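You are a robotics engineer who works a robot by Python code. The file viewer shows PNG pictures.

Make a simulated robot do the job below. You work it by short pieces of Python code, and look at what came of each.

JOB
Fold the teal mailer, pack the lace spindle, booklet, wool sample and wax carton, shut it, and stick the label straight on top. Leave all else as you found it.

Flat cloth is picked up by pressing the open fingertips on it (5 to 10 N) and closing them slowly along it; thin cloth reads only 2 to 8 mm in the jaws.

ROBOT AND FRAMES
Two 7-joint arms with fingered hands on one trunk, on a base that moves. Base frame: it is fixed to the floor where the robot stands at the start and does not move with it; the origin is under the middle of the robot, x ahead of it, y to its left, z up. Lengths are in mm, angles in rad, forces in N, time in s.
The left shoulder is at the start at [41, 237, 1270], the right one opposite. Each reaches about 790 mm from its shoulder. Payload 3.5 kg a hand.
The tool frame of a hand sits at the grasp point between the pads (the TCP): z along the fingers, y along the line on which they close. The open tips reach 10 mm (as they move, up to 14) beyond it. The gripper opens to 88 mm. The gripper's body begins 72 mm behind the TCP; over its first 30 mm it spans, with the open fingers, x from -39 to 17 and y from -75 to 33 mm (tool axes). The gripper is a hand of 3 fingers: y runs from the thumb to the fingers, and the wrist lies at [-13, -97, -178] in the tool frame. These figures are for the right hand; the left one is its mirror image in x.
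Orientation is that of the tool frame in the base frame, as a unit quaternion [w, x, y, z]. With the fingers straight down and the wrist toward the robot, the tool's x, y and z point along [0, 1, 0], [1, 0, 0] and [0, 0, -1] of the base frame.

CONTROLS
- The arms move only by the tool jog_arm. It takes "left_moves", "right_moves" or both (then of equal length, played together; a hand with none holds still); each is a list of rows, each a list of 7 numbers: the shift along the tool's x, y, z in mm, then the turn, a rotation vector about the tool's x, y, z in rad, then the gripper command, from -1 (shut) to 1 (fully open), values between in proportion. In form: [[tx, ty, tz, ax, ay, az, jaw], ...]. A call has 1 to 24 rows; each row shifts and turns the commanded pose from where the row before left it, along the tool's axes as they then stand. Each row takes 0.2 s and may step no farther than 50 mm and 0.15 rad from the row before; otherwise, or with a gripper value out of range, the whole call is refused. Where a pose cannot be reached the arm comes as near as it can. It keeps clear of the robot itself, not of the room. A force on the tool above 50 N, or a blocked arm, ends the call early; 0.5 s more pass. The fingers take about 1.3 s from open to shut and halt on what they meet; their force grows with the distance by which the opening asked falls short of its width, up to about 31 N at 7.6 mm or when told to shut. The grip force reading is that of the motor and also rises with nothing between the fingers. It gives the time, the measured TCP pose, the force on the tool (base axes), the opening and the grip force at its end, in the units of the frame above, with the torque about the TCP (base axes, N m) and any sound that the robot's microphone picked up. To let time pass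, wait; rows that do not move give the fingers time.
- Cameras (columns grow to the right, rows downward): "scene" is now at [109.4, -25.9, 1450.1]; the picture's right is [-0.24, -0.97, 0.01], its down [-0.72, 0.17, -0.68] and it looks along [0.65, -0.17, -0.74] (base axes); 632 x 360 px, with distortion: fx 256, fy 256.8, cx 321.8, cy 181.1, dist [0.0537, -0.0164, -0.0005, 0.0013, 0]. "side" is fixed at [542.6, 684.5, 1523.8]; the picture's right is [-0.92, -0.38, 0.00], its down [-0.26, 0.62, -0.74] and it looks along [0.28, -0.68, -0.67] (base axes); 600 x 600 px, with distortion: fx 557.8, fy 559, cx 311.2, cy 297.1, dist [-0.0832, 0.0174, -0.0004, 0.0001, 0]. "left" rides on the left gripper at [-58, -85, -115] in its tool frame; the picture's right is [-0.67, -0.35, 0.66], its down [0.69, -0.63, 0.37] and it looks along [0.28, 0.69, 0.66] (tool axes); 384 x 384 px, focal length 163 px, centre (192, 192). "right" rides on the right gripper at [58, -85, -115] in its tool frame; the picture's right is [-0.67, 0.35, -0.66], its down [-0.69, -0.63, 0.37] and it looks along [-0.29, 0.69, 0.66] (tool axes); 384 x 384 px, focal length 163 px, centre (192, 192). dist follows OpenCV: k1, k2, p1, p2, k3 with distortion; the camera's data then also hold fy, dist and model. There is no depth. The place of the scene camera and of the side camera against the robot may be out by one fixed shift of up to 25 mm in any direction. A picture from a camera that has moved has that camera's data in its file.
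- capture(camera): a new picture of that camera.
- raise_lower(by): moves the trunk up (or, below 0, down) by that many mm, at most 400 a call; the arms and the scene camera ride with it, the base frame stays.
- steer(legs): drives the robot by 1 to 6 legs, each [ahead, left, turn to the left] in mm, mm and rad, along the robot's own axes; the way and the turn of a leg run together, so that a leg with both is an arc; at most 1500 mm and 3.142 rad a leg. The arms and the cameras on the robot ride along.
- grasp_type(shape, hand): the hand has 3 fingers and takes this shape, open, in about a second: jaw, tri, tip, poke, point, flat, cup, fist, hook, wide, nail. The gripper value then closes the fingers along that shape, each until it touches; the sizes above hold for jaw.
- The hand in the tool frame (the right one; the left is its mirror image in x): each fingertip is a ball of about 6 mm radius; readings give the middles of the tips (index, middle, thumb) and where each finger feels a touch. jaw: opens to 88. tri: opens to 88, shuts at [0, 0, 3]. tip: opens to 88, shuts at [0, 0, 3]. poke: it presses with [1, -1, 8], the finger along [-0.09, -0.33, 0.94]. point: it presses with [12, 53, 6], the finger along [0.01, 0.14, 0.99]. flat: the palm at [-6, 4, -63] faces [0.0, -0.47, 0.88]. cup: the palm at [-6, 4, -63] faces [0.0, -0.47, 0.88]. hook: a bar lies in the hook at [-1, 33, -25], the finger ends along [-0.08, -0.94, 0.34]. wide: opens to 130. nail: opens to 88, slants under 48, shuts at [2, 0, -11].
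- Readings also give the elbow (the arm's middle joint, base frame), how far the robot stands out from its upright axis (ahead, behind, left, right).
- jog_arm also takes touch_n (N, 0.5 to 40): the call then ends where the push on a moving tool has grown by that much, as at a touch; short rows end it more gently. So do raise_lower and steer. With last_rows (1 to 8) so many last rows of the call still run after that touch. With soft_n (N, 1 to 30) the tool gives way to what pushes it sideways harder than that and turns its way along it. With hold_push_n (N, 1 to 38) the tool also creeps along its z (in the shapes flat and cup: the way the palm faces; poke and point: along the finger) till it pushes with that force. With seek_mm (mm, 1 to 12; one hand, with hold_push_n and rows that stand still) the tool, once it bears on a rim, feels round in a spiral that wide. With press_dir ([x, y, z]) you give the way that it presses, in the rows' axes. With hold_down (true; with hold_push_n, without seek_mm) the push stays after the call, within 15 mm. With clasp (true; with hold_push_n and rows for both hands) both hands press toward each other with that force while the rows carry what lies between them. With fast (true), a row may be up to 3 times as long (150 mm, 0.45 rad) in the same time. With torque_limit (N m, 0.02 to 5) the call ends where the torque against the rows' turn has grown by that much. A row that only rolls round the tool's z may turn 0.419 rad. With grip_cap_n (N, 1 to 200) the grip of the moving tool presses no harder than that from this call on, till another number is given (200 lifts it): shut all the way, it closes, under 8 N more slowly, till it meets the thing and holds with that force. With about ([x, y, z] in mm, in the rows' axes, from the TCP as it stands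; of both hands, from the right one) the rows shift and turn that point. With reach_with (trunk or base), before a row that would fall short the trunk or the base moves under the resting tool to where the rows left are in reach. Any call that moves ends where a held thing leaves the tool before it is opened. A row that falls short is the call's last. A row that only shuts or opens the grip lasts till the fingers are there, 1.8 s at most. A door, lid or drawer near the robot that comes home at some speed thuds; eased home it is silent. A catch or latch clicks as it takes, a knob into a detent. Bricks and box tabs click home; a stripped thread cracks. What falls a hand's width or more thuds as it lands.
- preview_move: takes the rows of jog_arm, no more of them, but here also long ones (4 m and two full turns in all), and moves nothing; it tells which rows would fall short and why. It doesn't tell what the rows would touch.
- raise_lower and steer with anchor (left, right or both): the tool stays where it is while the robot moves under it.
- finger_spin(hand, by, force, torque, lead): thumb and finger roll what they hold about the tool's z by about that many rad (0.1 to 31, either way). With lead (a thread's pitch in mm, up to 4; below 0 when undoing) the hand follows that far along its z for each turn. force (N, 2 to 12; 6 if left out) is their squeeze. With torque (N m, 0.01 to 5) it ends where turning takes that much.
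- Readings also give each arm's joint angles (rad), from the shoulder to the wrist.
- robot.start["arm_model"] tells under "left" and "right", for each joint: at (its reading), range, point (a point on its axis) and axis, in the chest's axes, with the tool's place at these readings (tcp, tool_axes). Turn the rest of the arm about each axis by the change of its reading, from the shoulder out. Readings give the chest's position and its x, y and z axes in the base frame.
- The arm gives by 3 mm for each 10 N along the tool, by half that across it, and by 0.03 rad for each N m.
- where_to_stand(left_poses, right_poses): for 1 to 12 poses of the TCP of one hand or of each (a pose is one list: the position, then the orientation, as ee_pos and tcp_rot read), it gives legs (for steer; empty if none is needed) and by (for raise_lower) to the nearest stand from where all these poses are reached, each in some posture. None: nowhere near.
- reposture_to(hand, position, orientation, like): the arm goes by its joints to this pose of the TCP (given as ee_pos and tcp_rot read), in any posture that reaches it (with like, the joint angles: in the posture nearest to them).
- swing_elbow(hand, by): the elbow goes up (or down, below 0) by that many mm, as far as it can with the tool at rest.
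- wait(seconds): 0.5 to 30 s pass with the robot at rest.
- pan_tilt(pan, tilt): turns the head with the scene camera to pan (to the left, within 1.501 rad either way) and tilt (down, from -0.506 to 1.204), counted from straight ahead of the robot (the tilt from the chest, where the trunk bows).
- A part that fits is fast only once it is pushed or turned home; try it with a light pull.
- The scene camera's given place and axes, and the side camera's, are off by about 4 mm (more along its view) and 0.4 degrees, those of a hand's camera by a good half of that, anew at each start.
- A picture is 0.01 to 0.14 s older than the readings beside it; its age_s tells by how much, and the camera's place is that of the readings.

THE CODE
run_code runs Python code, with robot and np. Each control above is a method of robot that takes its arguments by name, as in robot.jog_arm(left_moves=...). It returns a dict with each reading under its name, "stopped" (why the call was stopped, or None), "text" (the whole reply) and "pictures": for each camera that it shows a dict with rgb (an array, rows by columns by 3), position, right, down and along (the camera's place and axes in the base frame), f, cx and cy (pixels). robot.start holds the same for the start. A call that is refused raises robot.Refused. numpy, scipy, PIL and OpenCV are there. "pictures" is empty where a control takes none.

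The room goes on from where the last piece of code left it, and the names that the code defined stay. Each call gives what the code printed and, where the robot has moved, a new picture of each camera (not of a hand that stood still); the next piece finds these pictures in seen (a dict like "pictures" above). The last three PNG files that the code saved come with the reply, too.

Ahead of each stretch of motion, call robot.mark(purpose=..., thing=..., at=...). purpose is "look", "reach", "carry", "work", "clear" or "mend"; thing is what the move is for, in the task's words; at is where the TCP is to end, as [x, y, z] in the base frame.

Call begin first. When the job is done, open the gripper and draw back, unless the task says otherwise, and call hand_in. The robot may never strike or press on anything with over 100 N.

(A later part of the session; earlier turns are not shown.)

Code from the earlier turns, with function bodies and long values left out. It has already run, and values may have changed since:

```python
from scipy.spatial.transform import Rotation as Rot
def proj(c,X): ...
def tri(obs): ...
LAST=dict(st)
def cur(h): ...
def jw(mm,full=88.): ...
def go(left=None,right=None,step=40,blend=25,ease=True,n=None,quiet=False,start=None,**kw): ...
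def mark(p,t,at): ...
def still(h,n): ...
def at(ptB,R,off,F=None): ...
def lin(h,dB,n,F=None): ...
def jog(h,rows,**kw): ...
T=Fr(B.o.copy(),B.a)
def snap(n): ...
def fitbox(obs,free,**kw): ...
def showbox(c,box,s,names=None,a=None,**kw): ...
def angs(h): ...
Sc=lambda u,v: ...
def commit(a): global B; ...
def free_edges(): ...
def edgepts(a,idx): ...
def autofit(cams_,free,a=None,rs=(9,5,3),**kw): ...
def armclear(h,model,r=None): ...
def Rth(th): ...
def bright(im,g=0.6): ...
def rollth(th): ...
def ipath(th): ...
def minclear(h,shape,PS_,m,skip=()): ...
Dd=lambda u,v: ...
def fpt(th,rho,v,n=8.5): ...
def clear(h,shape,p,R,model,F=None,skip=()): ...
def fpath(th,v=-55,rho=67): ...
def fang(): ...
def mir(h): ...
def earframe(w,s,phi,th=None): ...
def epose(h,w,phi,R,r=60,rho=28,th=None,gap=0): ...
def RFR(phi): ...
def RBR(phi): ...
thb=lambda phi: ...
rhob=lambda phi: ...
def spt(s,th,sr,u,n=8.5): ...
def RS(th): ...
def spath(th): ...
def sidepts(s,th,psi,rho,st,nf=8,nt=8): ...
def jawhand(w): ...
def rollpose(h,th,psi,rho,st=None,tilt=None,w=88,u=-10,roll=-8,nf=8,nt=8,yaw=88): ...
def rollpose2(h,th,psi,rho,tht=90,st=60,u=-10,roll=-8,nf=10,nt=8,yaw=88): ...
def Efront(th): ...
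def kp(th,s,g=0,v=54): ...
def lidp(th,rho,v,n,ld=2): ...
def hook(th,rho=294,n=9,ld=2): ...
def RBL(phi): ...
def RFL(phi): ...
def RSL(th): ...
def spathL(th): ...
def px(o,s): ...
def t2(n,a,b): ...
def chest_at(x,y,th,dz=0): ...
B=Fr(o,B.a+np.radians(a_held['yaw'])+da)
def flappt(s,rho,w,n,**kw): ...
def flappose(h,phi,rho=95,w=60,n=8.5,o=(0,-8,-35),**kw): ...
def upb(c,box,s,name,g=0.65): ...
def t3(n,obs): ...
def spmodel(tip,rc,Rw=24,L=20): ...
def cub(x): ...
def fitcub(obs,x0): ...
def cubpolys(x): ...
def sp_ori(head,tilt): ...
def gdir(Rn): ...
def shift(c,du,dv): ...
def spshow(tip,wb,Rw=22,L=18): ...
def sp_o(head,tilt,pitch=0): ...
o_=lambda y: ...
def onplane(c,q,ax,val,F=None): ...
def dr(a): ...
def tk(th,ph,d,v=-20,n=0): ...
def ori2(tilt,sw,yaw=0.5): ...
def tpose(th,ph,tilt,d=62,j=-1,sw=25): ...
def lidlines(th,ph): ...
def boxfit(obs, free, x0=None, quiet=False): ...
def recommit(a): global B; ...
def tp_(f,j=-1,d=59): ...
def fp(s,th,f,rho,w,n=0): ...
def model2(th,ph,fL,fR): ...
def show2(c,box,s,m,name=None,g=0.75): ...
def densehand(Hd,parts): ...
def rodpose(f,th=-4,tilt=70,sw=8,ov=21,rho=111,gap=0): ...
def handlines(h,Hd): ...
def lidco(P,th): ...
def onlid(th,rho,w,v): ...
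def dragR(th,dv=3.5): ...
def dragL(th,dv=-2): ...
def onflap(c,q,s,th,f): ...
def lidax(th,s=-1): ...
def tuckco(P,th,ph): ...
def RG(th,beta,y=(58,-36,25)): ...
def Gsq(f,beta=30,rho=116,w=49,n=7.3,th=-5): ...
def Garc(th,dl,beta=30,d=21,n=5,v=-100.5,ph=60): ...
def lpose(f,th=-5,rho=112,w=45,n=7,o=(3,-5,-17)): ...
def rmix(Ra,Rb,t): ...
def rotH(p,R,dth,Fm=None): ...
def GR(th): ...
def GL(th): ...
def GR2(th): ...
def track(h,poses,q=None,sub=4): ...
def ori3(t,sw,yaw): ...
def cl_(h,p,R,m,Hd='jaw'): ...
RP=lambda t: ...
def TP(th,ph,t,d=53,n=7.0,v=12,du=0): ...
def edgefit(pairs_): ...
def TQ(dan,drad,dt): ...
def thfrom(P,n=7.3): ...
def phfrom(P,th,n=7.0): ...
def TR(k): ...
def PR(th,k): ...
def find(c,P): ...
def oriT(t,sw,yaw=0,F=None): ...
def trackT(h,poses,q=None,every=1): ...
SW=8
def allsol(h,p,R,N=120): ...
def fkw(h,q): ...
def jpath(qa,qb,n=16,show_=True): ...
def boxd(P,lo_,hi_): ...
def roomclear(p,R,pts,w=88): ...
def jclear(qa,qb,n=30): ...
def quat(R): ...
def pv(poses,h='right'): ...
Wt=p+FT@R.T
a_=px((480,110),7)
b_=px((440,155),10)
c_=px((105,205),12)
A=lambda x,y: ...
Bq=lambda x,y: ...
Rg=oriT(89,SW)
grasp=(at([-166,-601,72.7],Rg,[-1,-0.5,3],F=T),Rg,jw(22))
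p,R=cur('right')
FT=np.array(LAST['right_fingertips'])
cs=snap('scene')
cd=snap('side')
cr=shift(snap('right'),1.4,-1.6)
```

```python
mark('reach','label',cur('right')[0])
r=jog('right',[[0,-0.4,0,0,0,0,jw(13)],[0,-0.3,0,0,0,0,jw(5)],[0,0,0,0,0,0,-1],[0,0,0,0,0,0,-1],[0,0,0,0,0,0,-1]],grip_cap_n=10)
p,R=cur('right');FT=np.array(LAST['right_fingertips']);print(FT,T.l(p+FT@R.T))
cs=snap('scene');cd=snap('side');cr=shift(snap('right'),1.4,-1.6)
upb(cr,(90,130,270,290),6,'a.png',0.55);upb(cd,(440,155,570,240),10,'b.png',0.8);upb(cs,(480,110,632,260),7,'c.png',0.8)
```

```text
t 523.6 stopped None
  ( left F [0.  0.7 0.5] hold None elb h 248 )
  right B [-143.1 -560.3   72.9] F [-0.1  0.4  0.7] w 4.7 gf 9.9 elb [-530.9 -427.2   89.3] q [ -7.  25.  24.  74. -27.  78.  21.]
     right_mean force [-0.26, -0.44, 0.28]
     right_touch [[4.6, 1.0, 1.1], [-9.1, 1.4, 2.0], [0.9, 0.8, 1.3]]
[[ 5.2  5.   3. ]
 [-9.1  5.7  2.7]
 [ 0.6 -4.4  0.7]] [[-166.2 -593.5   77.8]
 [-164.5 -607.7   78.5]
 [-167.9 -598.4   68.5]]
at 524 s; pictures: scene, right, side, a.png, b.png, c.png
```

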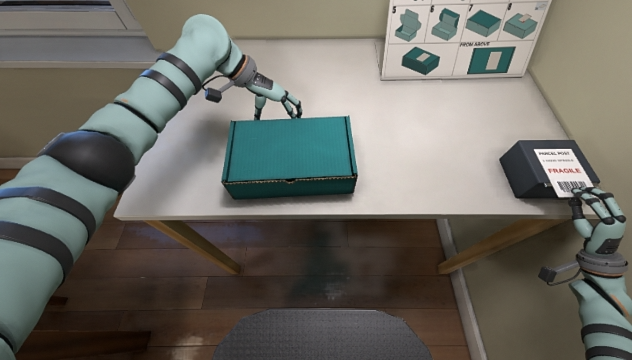

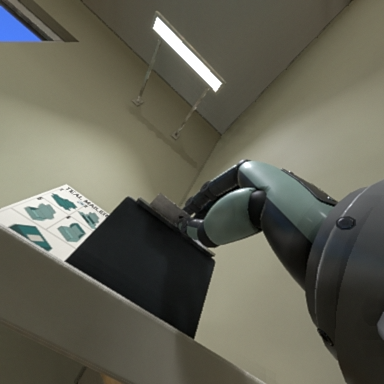

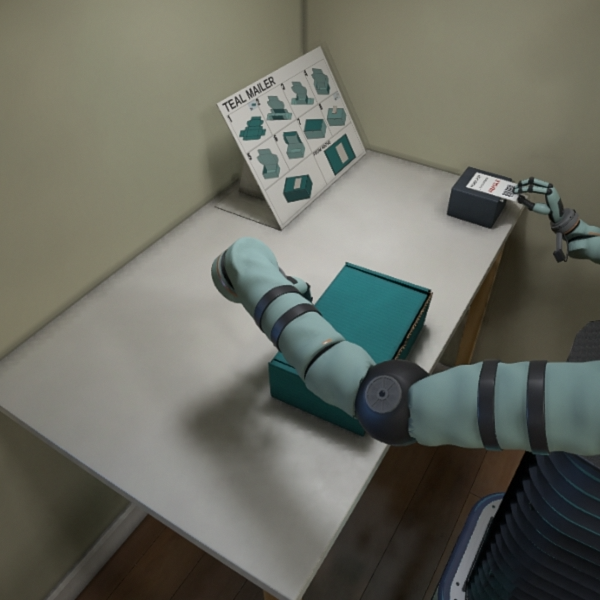

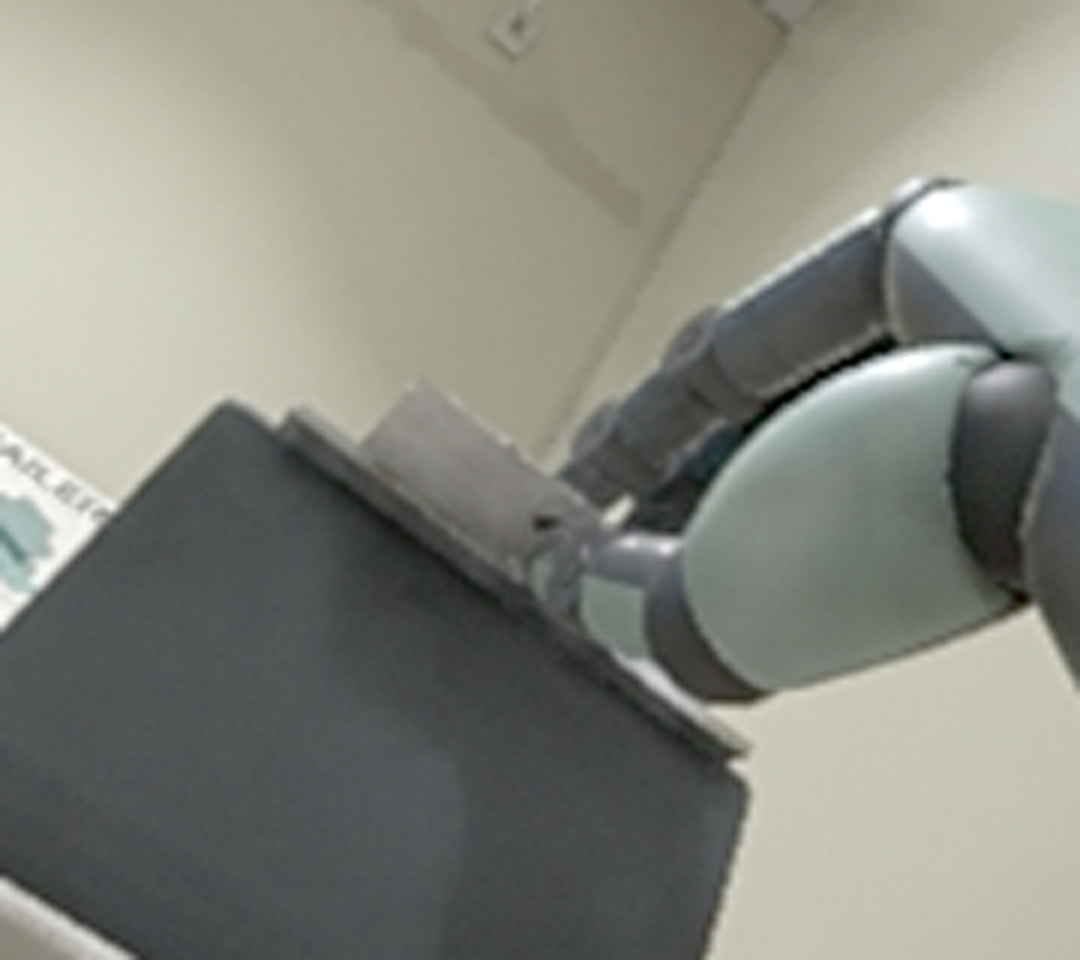

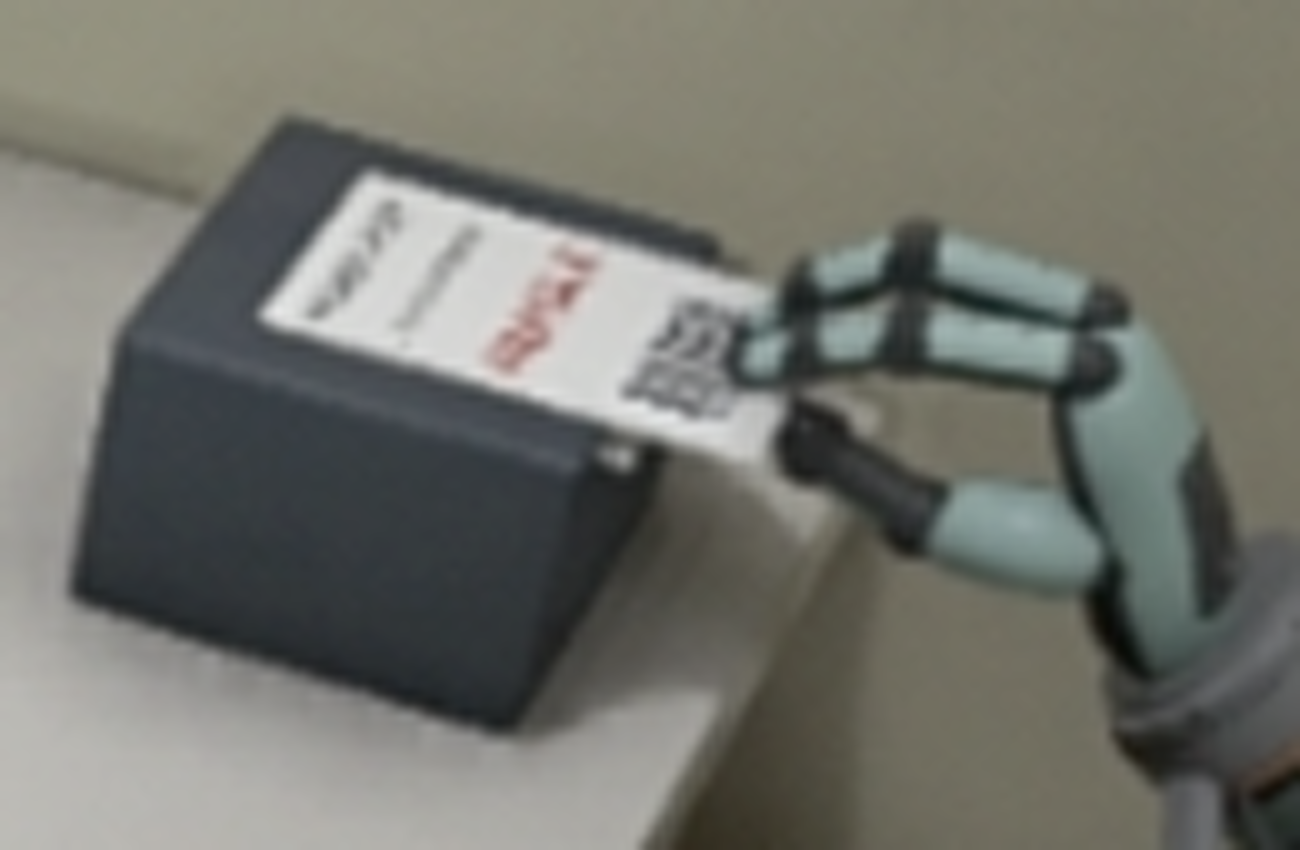

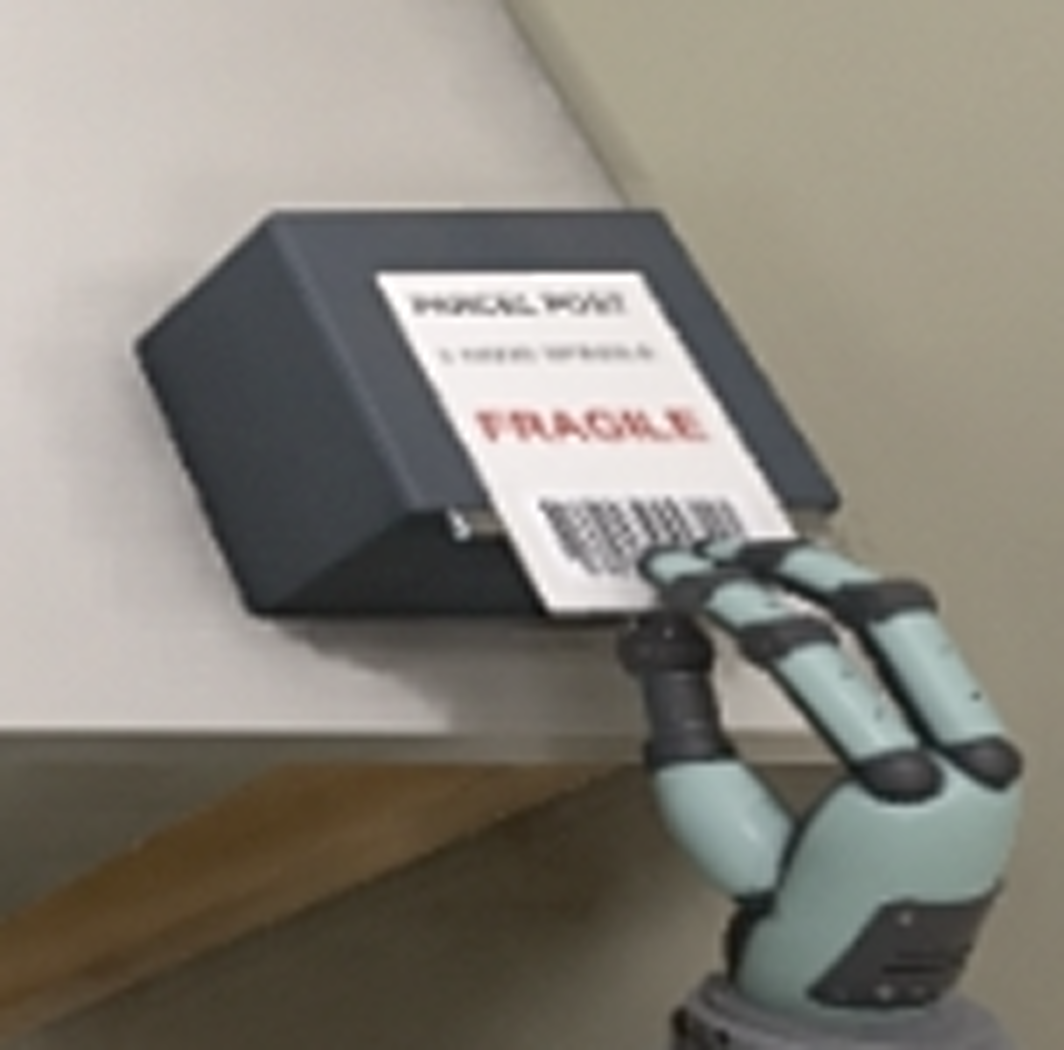

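```python
mark('carry','label',cur('right')[0]+T.d([-22,0,24]))
r=jog('right',lin('right',[-22,0,24],8,F=T)+still('right',2),touch_n=6)
p,R=cur('right');FT=np.array(LAST['right_fingertips']);print(FT,T.l(p+FT@R.T))
cs=snap('scene');cd=snap('side');cr=shift(snap('right'),1.4,-1.6)
upb(cr,(90,130,270,290),6,'a.png',0.55);upb(cd,(440,140,570,240),10,'b.png',0.8);upb(cs,(480,110,632,260),7,'c.png',0.8)
```

```text
t 524.7 stopped stopped in row 3 (right hand): the force on the tool changed by as much as was asked; the commanded pose now lies on the row's line, as far along as the tool got
  ( left F [-0.6 -0.5  0.6] hold None elb h 247 )
  right B [-145.7 -561.2   74.8] F [-0.8 -0.1  0.4] w 5.2 gf 9.9 elb [-535.3 -425.2   89.8] q [ -8.  25.  24.  75. -26.  77.  21.]
     right_touch [[4.2, 1.1, 2.4], [-9.0, 0.3, 2.1], [-0.1, 0.2, 0.8]]
[[ 4.2  3.9  2.6]
 [-9.   5.1  2.1]
 [ 0.6 -4.1  0.7]] [[-169.  -595.5   78.6]
 [-167.7 -608.6   79.8]
 [-170.5 -599.3   70.7]]
at 525 s; pictures: scene, side, a.png, b.png, c.png
```

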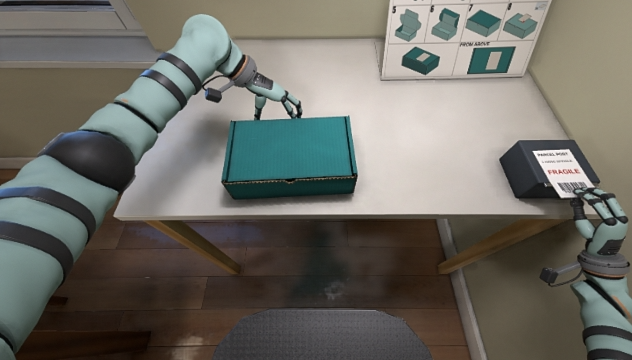

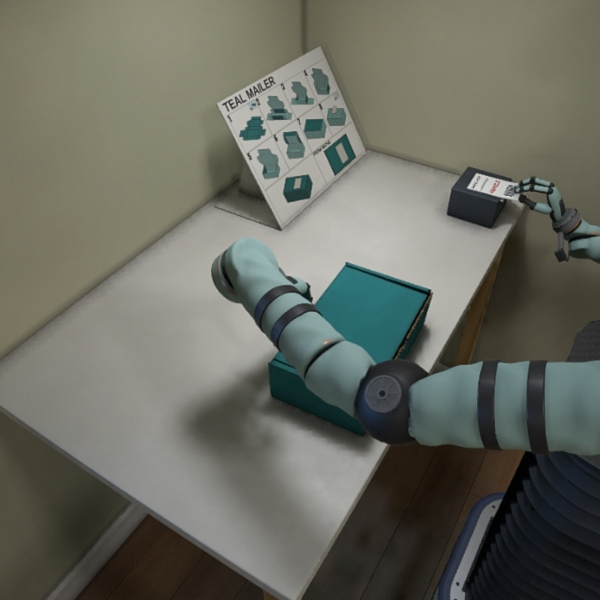

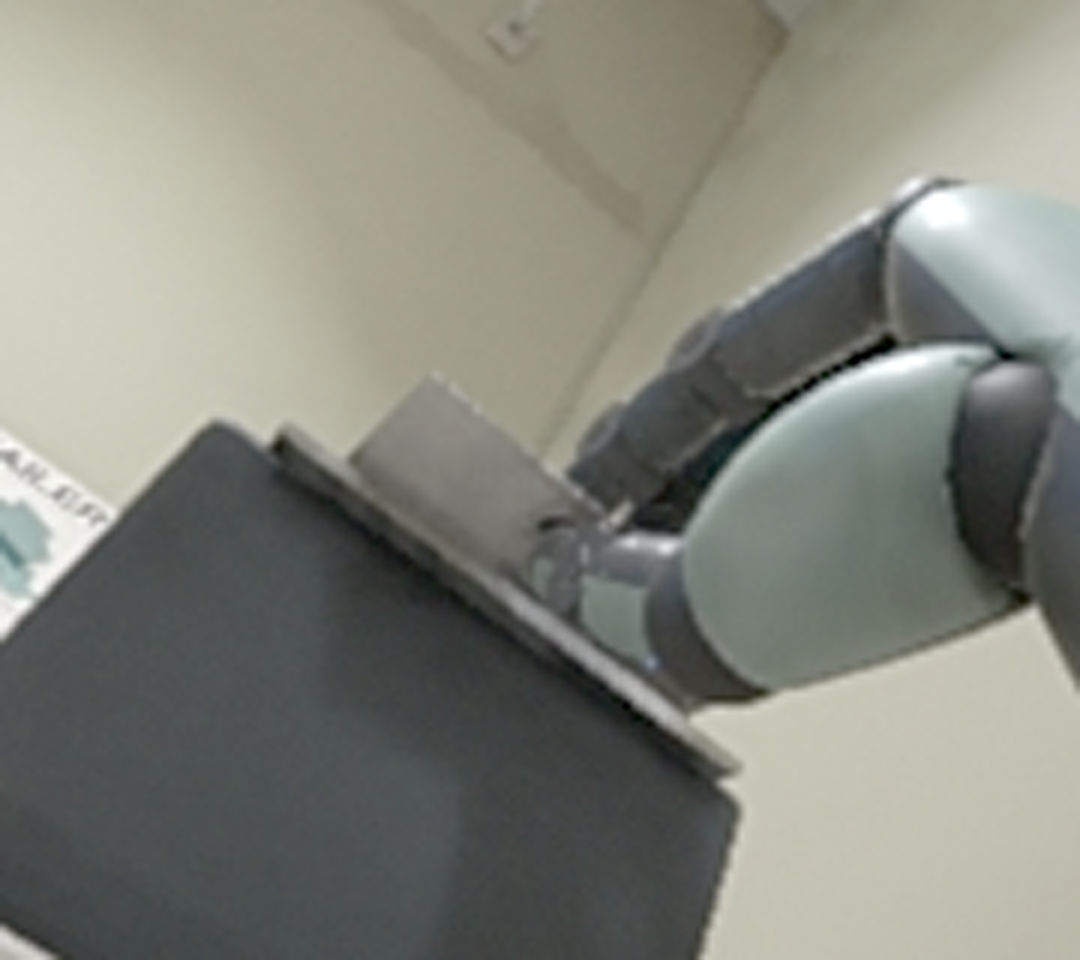

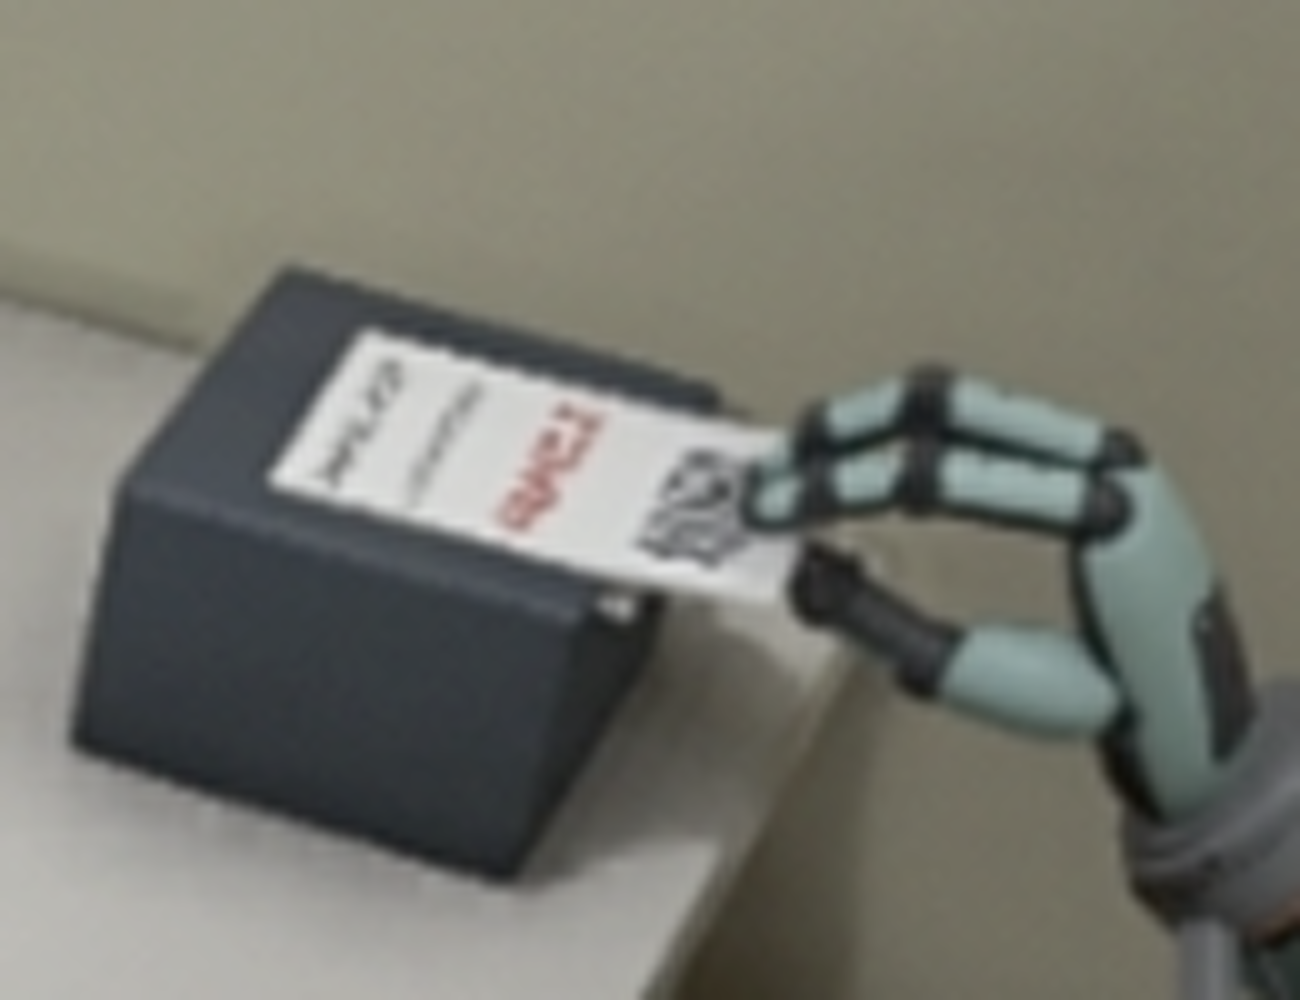

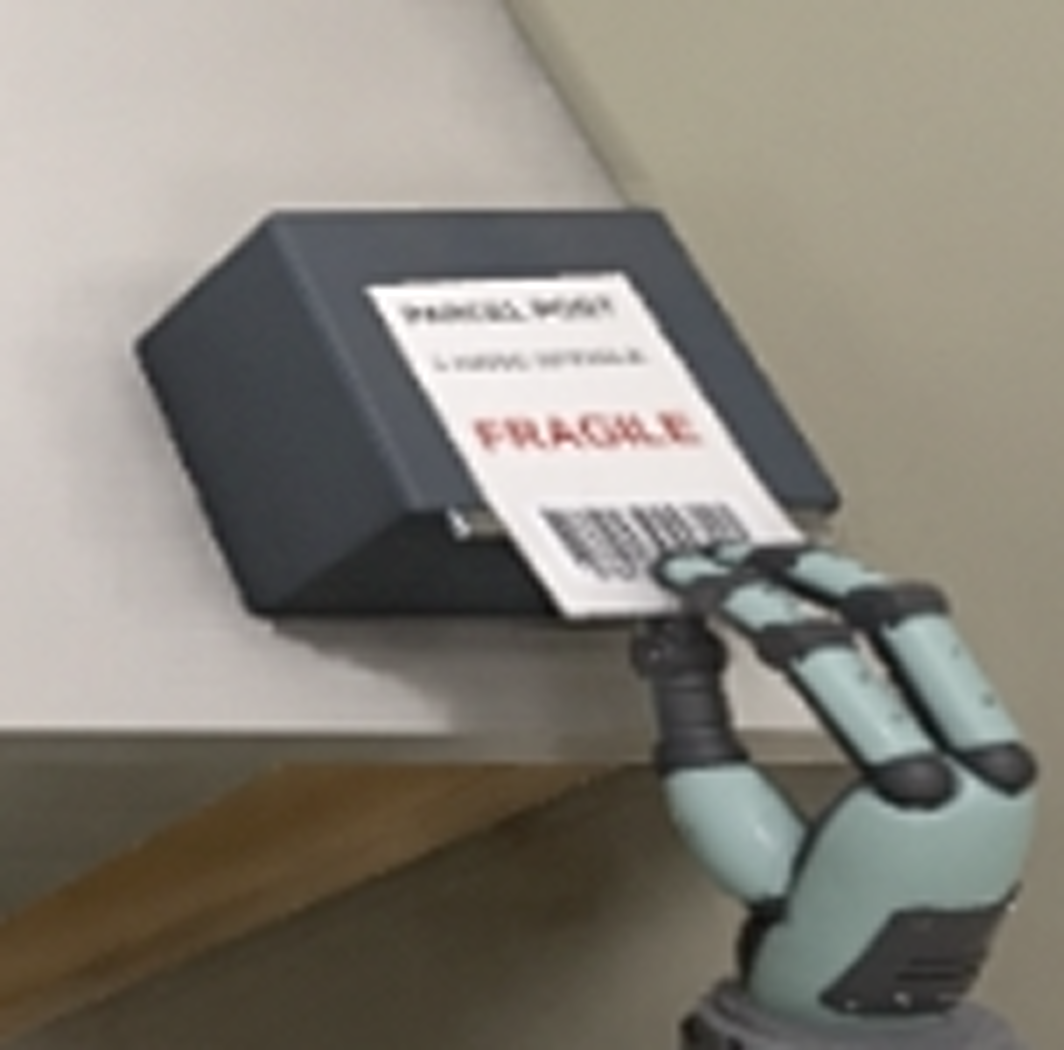

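```python
mark('carry','label',cur('right')[0]+T.d([-15,25,55]))
p,R=cur('right')
r=go(right=[(p+T.d([-10,3,28]),R,-1),(p+T.d([-15,25,55]),R,-1)],step=13,blend=10)
p,R=cur('right');FT=np.array(LAST['right_fingertips']);print(FT,T.l(p+FT@R.T))
cs=snap('scene');cd=snap('side');cr=shift(snap('right'),1.4,-1.6)
upb(cr,(90,130,270,290),6,'a.png',0.55);upb(cd,(440,130,570,240),10,'b.png',0.8);upb(cs,(480,110,632,260),7,'c.png',0.8)
```

```text
t 526.4 stopped None
  ( left F [ 1.2 -0.5 -0.2] hold None elb h 249 )
  right B [-159.1 -533.9  128.9] F [ 0.7 -0.3  0.1] w 5.1 gf 10.2 elb [-574.8 -416.3   96.8] q [-15.  23.  26.  94. -21.  63.  28.]
     right_touch [[4.9, -0.4, 0.8], [-8.9, 1.4, 1.7], [0.9, 0.4, 0.5]]
[[ 4.2  3.9  2.6]
 [-9.   5.1  2.1]
 [ 0.6 -4.1  0.7]] [[-183.4 -568.7  132.7]
 [-182.1 -581.9  133.9]
 [-184.9 -572.6  124.8]]
at 526 s; pictures: scene, right, side, a.png, b.png, c.png
```

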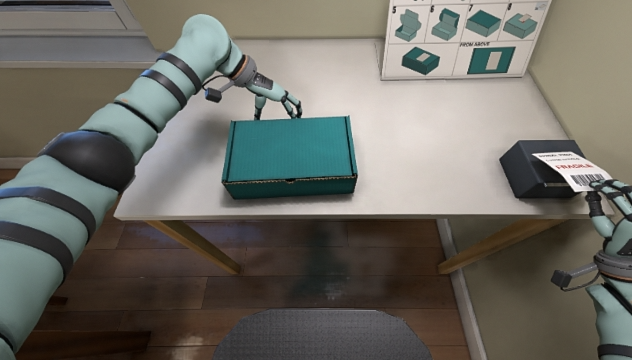

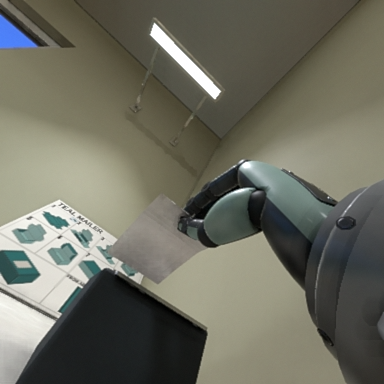

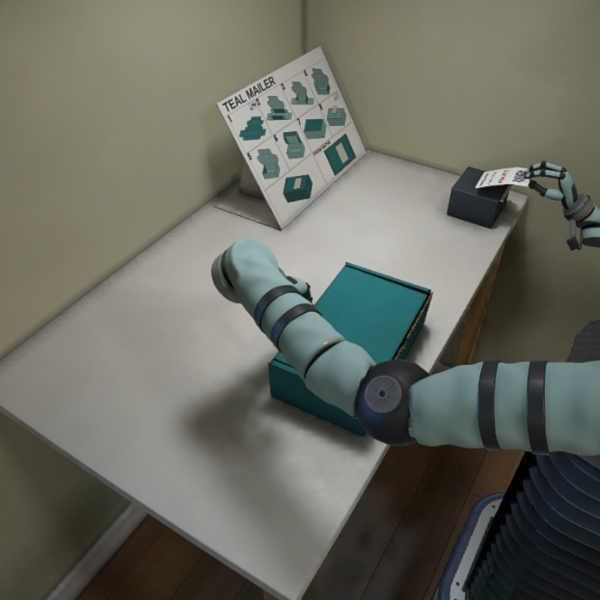

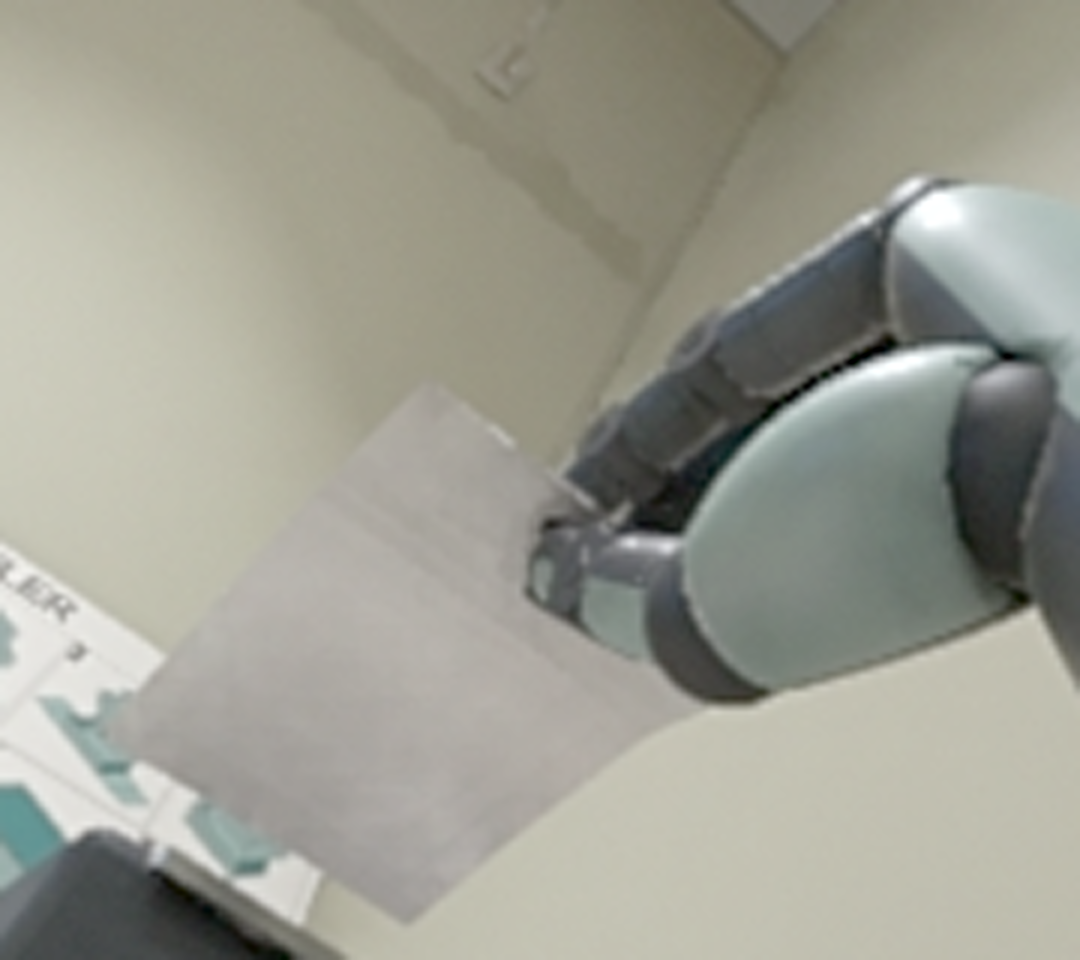

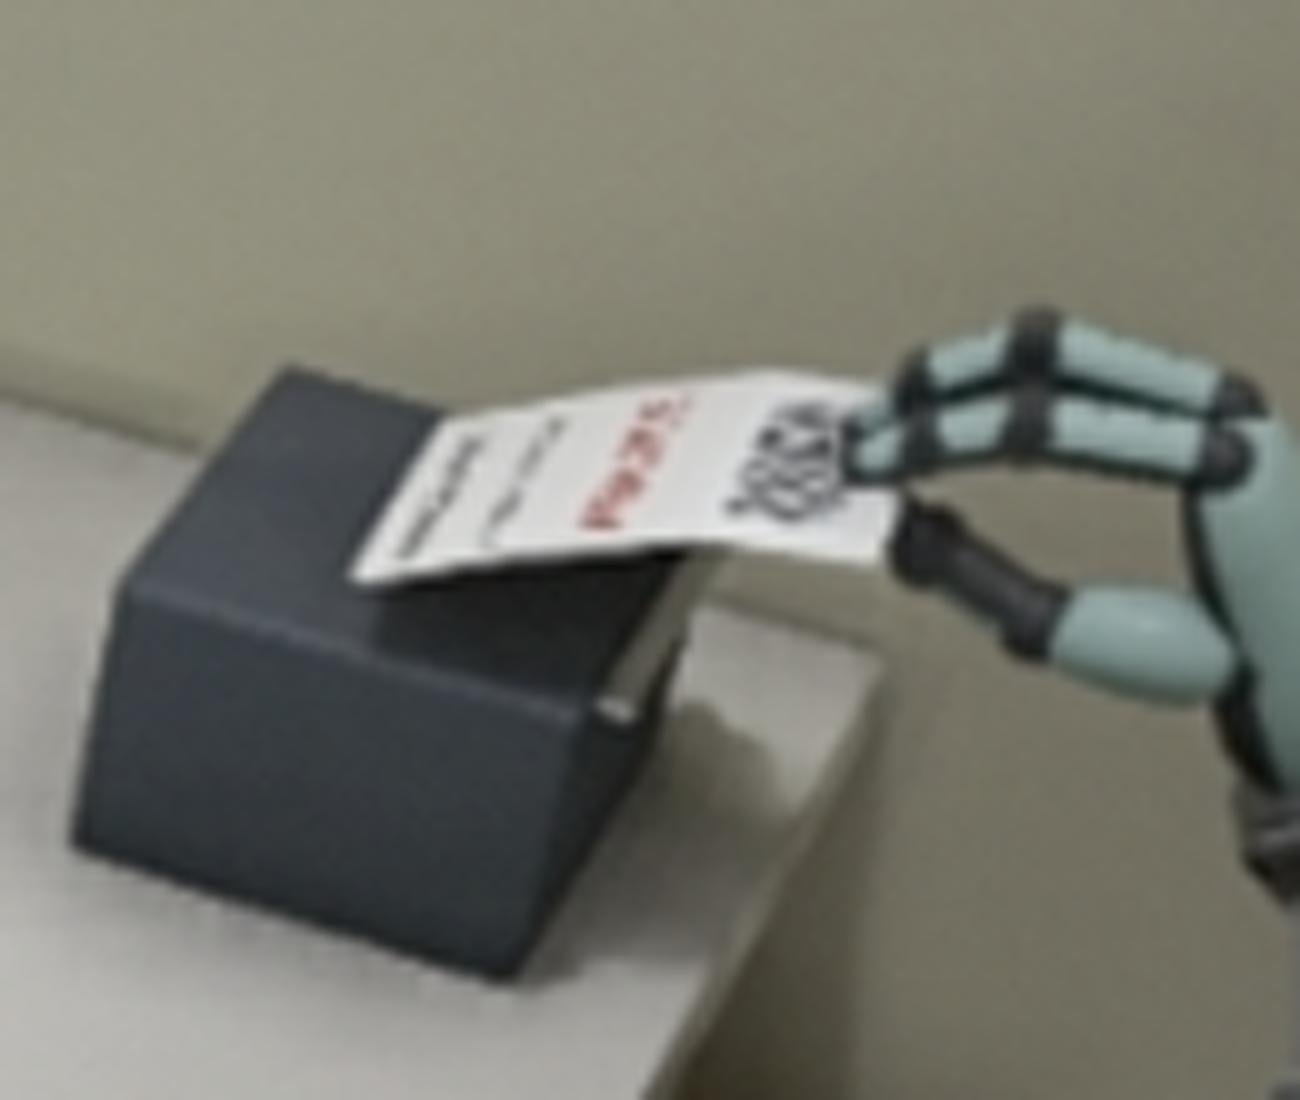

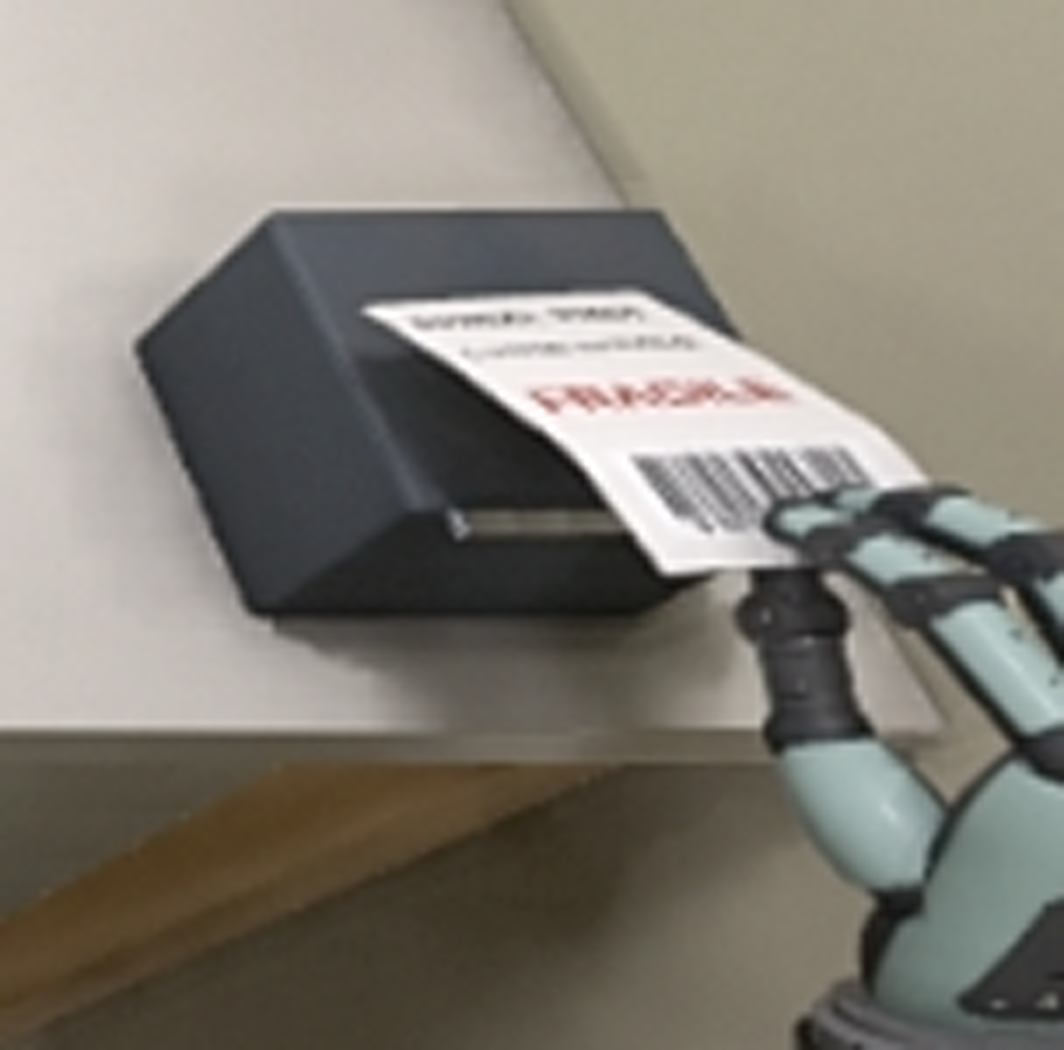

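```python
a_=px((480,110),7);b_=px((440,130),10);c_=px((90,130),6)
A=lambda x,y:np.array(a_(x,y))+[0,2.0];Bq=lambda x,y:np.array(b_(x,y))+[1.5,0.3]
LP={}
for nm,o in (('nL',[(cs,A(665,575)),(cd,Bq(872,565)),(cr,c_(428,380))]),('fL',[(cs,A(360,307)),(cd,Bq(350,583)),(cr,c_(100,742))]),('fR',[(cs,A(640,289)),(cd,Bq(446,413)),(cr,c_(408,926))]),
             ('hL',[(cs,A(560,445)),(cd,Bq(703,540)),(cr,c_(325,485))]),('hR',[(cs,A(850,412)),(cd,Bq(765,368)),(cr,c_(650,733))])):
    t3(nm,o)
    LP[nm]=tri(o) if not isinstance(tri(o),tuple) else tri(o)[0]
p,R=cur('right');print(T.l(p))
for k,v in LP.items(): print(k,np.round(R.T@(v-p),1))
upb(cs,(210,105,370,210),8,'a.png',0.7);upb(cd,(260,250,445,440),6,'b.png',0.6)
```

```text
nL [-195.  -538.3  128.9] [0.2 0.9 0.7]
fL [ -88.5 -536.2   91.9] [1.4 1.4 2.1]
fR [ -86.  -611.    96.3] [0.3 0.5 0.3]
hL [-158.2 -536.1  125.5] [3.1 2.3 2.5]
hR [-151.  -610.7  128.1] [4.  1.7 3.1]
[-185.4 -573.2  128.9]
nL [35.9 -0.  -4.7]
fL [ 23.5 -35.5 101.6]
fR [-50.9 -31.3  93.8]
hL [33.1 -2.9 32.1]
hR [-41.8  -0.3  29.1]
at 526 s; pictures: a.png, b.png
```

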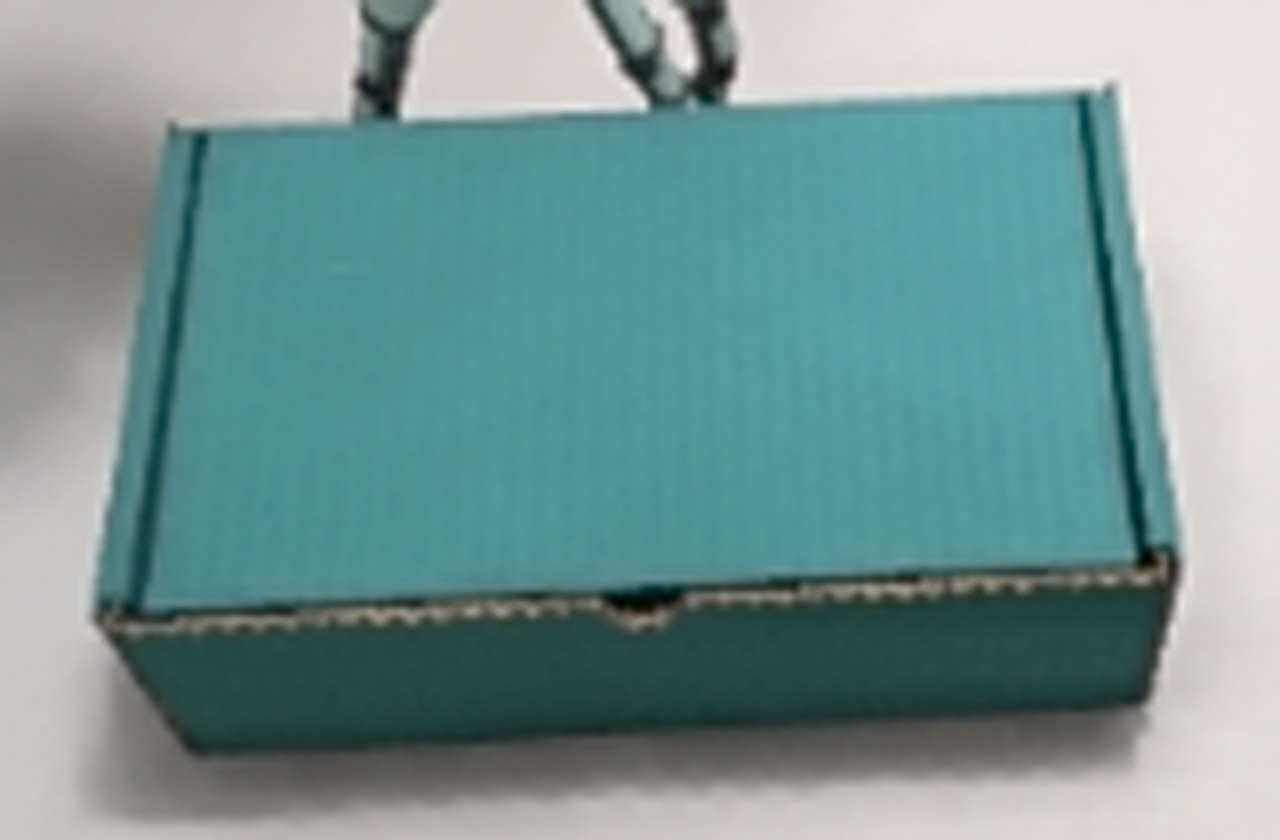

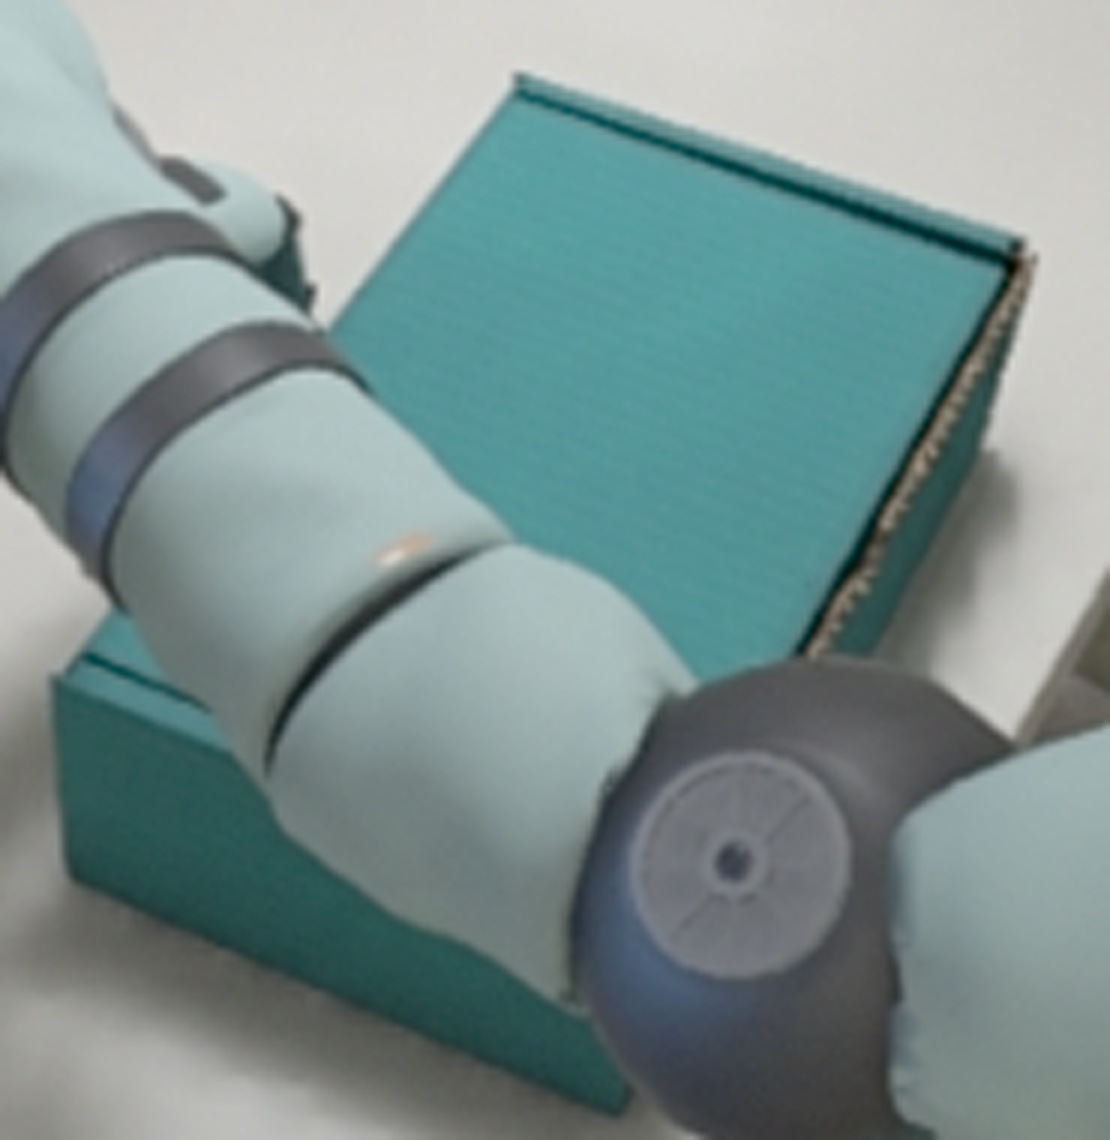

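```python
a_=px((210,105),8);b_=px((260,250),6)
obs=[(cs,'backL',a_(180,128)),(cs,'backR',a_(1103,92)),(cs,'botL',a_(195,755)),(cs,'botR',a_(1147,702)),(cs,'frontL',a_(110,627)),(cs,'frontR',a_(1168,570)),(cs,'lidL',a_(145,612)),(cs,'lidR',a_(1138,557)),
     (cd,'backR',b_(517,78)),(cd,'backL',b_(55,675)),(cd,'botBL',b_(72,882)),(cd,'botL',b_(617,1114)),(cd,'frontR',b_(1030,260)),(cd,'lidR',b_(1006,265))]
a=boxfit(obs,['du','dv','yaw','th'],dict(th=92,ph=88,fL=89,fR=89));recommit(a)
p,R=cur('right');Lt={k:R.T@(v-p) for k,v in LP.items()}
ew=Lt['fL']-Lt['fR'];ew/=np.linalg.norm(ew)
el=R.T@T.d([np.cos(np.radians(6)),0,-np.sin(np.radians(6))]);el-=ew*(el@ew);el/=np.linalg.norm(el)
LM=np.c_[el,ew,np.cross(el,ew)];NC=Lt['nL']-38*ew;print(LM,NC)
from scipy.optimize import fsolve
KK=69/17.5
def hang(s0,Fv=0.):
    f=lambda s:[KK*(s[0]-s0)-(57*np.cos(np.radians(s[0]))+19*np.cos(np.radians(s[1])))+Fv*38*(np.cos(np.radians(s[0]))+np.cos(np.radians(s[1]))),KK*(s[1]-s[0])-19*np.cos(np.radians(s[1]))+Fv*38*np.cos(np.radians(s[1]))]
    s=np.radians(np.r_[s0,fsolve(f,[s0+15,s0+20])]);return 38*np.cos(s).sum(),38*np.sin(s).sum(),np.degrees(s)
for s0,Fv in ((6,0),(12,0),(14,.3),(17,.6),(20,.8),(22,1.0),(24,1.1)): print(s0,Fv,np.round(hang(s0,Fv)[:2],1),np.round(hang(s0,Fv)[2]))
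HL=84.0;UF=57.5
def LPose(s0,Fv=0.,gap=0.,dv=0,du=0,dyaw=0):
    ex,dr_,_=hang(s0,Fv);Rz=Rot.from_euler('z',dyaw,degrees=True).as_matrix()
    R=B.R@Rz@Rot.from_euler('y',s0,degrees=True).as_matrix()@LM.T
    return at(np.array([UF+du,dv,HL+gap])+Rz@[-ex,0,dr_],R,NC),R,-1.
H0=jawhand(0)
for s0,Fv,g_ in ((12,0,14),(12,0,0),(17,.6,0),(22,.9,0),(24,1.0,0)):
    p,R,_=LPose(s0,Fv,g_);print(s0,Fv,B.l(p),clear('right',H0,p,R,model2(92,88,89,89)))
```

```text
{'du': -4.3, 'dv': -1.1, 'yaw': 0.6, 'th': 91.4} res [0.5 0.6 1.4 1.9 0.6 1.1 1.1 0.7 0.7 1.6 1.5 2.  0.8 1.6]
frame in table [-51.6 -34.8   0. ] 2.9
[[-0.1  1.   0. ]
 [-0.1 -0.1  1. ]
 [ 1.   0.1  0.1]] [-1.9  2.1 -8.7]
6 0 [106.3  36.8] [ 6. 24. 28.]
12 0 [102.4  46.7] [12. 29. 33.]
14 0.3 [104.6  43.6] [14. 26. 28.]
17 0.6 [106.   41.5] [17. 24. 23.]
20 0.8 [106.1  41.6] [20. 23. 21.]
22 1.0 [106.8  39.7] [22. 22. 17.]
24 1.1 [106.4  40.5] [24. 22. 16.]
12 0 [-36.8   2.9 141.8] {'palm': '34 front', 'wrist': '33 front', 'cam': '64 front', 'index': '59 lid', 'middle': '58 lid', 'thumb': '27 front'}
12 0 [-36.8   2.9 127.8] {'palm': '27 front', 'wrist': '31 front', 'cam': '53 table', 'index': '45 lid', 'middle': '44 lid', 'thumb': '13 front'}
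17 0.6 [-40.6   2.9 121.9] {'palm': '33 front', 'wrist': '38 front', 'cam': '64 table', 'index': '39 lid', 'middle': '38 lid', 'thumb': '14 front'}
22 0.9 [-40.7   2.9 122.2] {'palm': '38 front', 'wrist': '43 front', 'cam': '77 table', 'index': '39 lid', 'middle': '38 lid', 'thumb': '19 front'}
24 1.0 [-40.5   2.9 122.8] {'palm': '41 front', 'wrist': '44 front', 'cam': '79 front', 'index': '39 lid', 'middle': '38 lid', 'thumb': '21 front'}
at 526 s; pictures: none, as the robot has not moved
```

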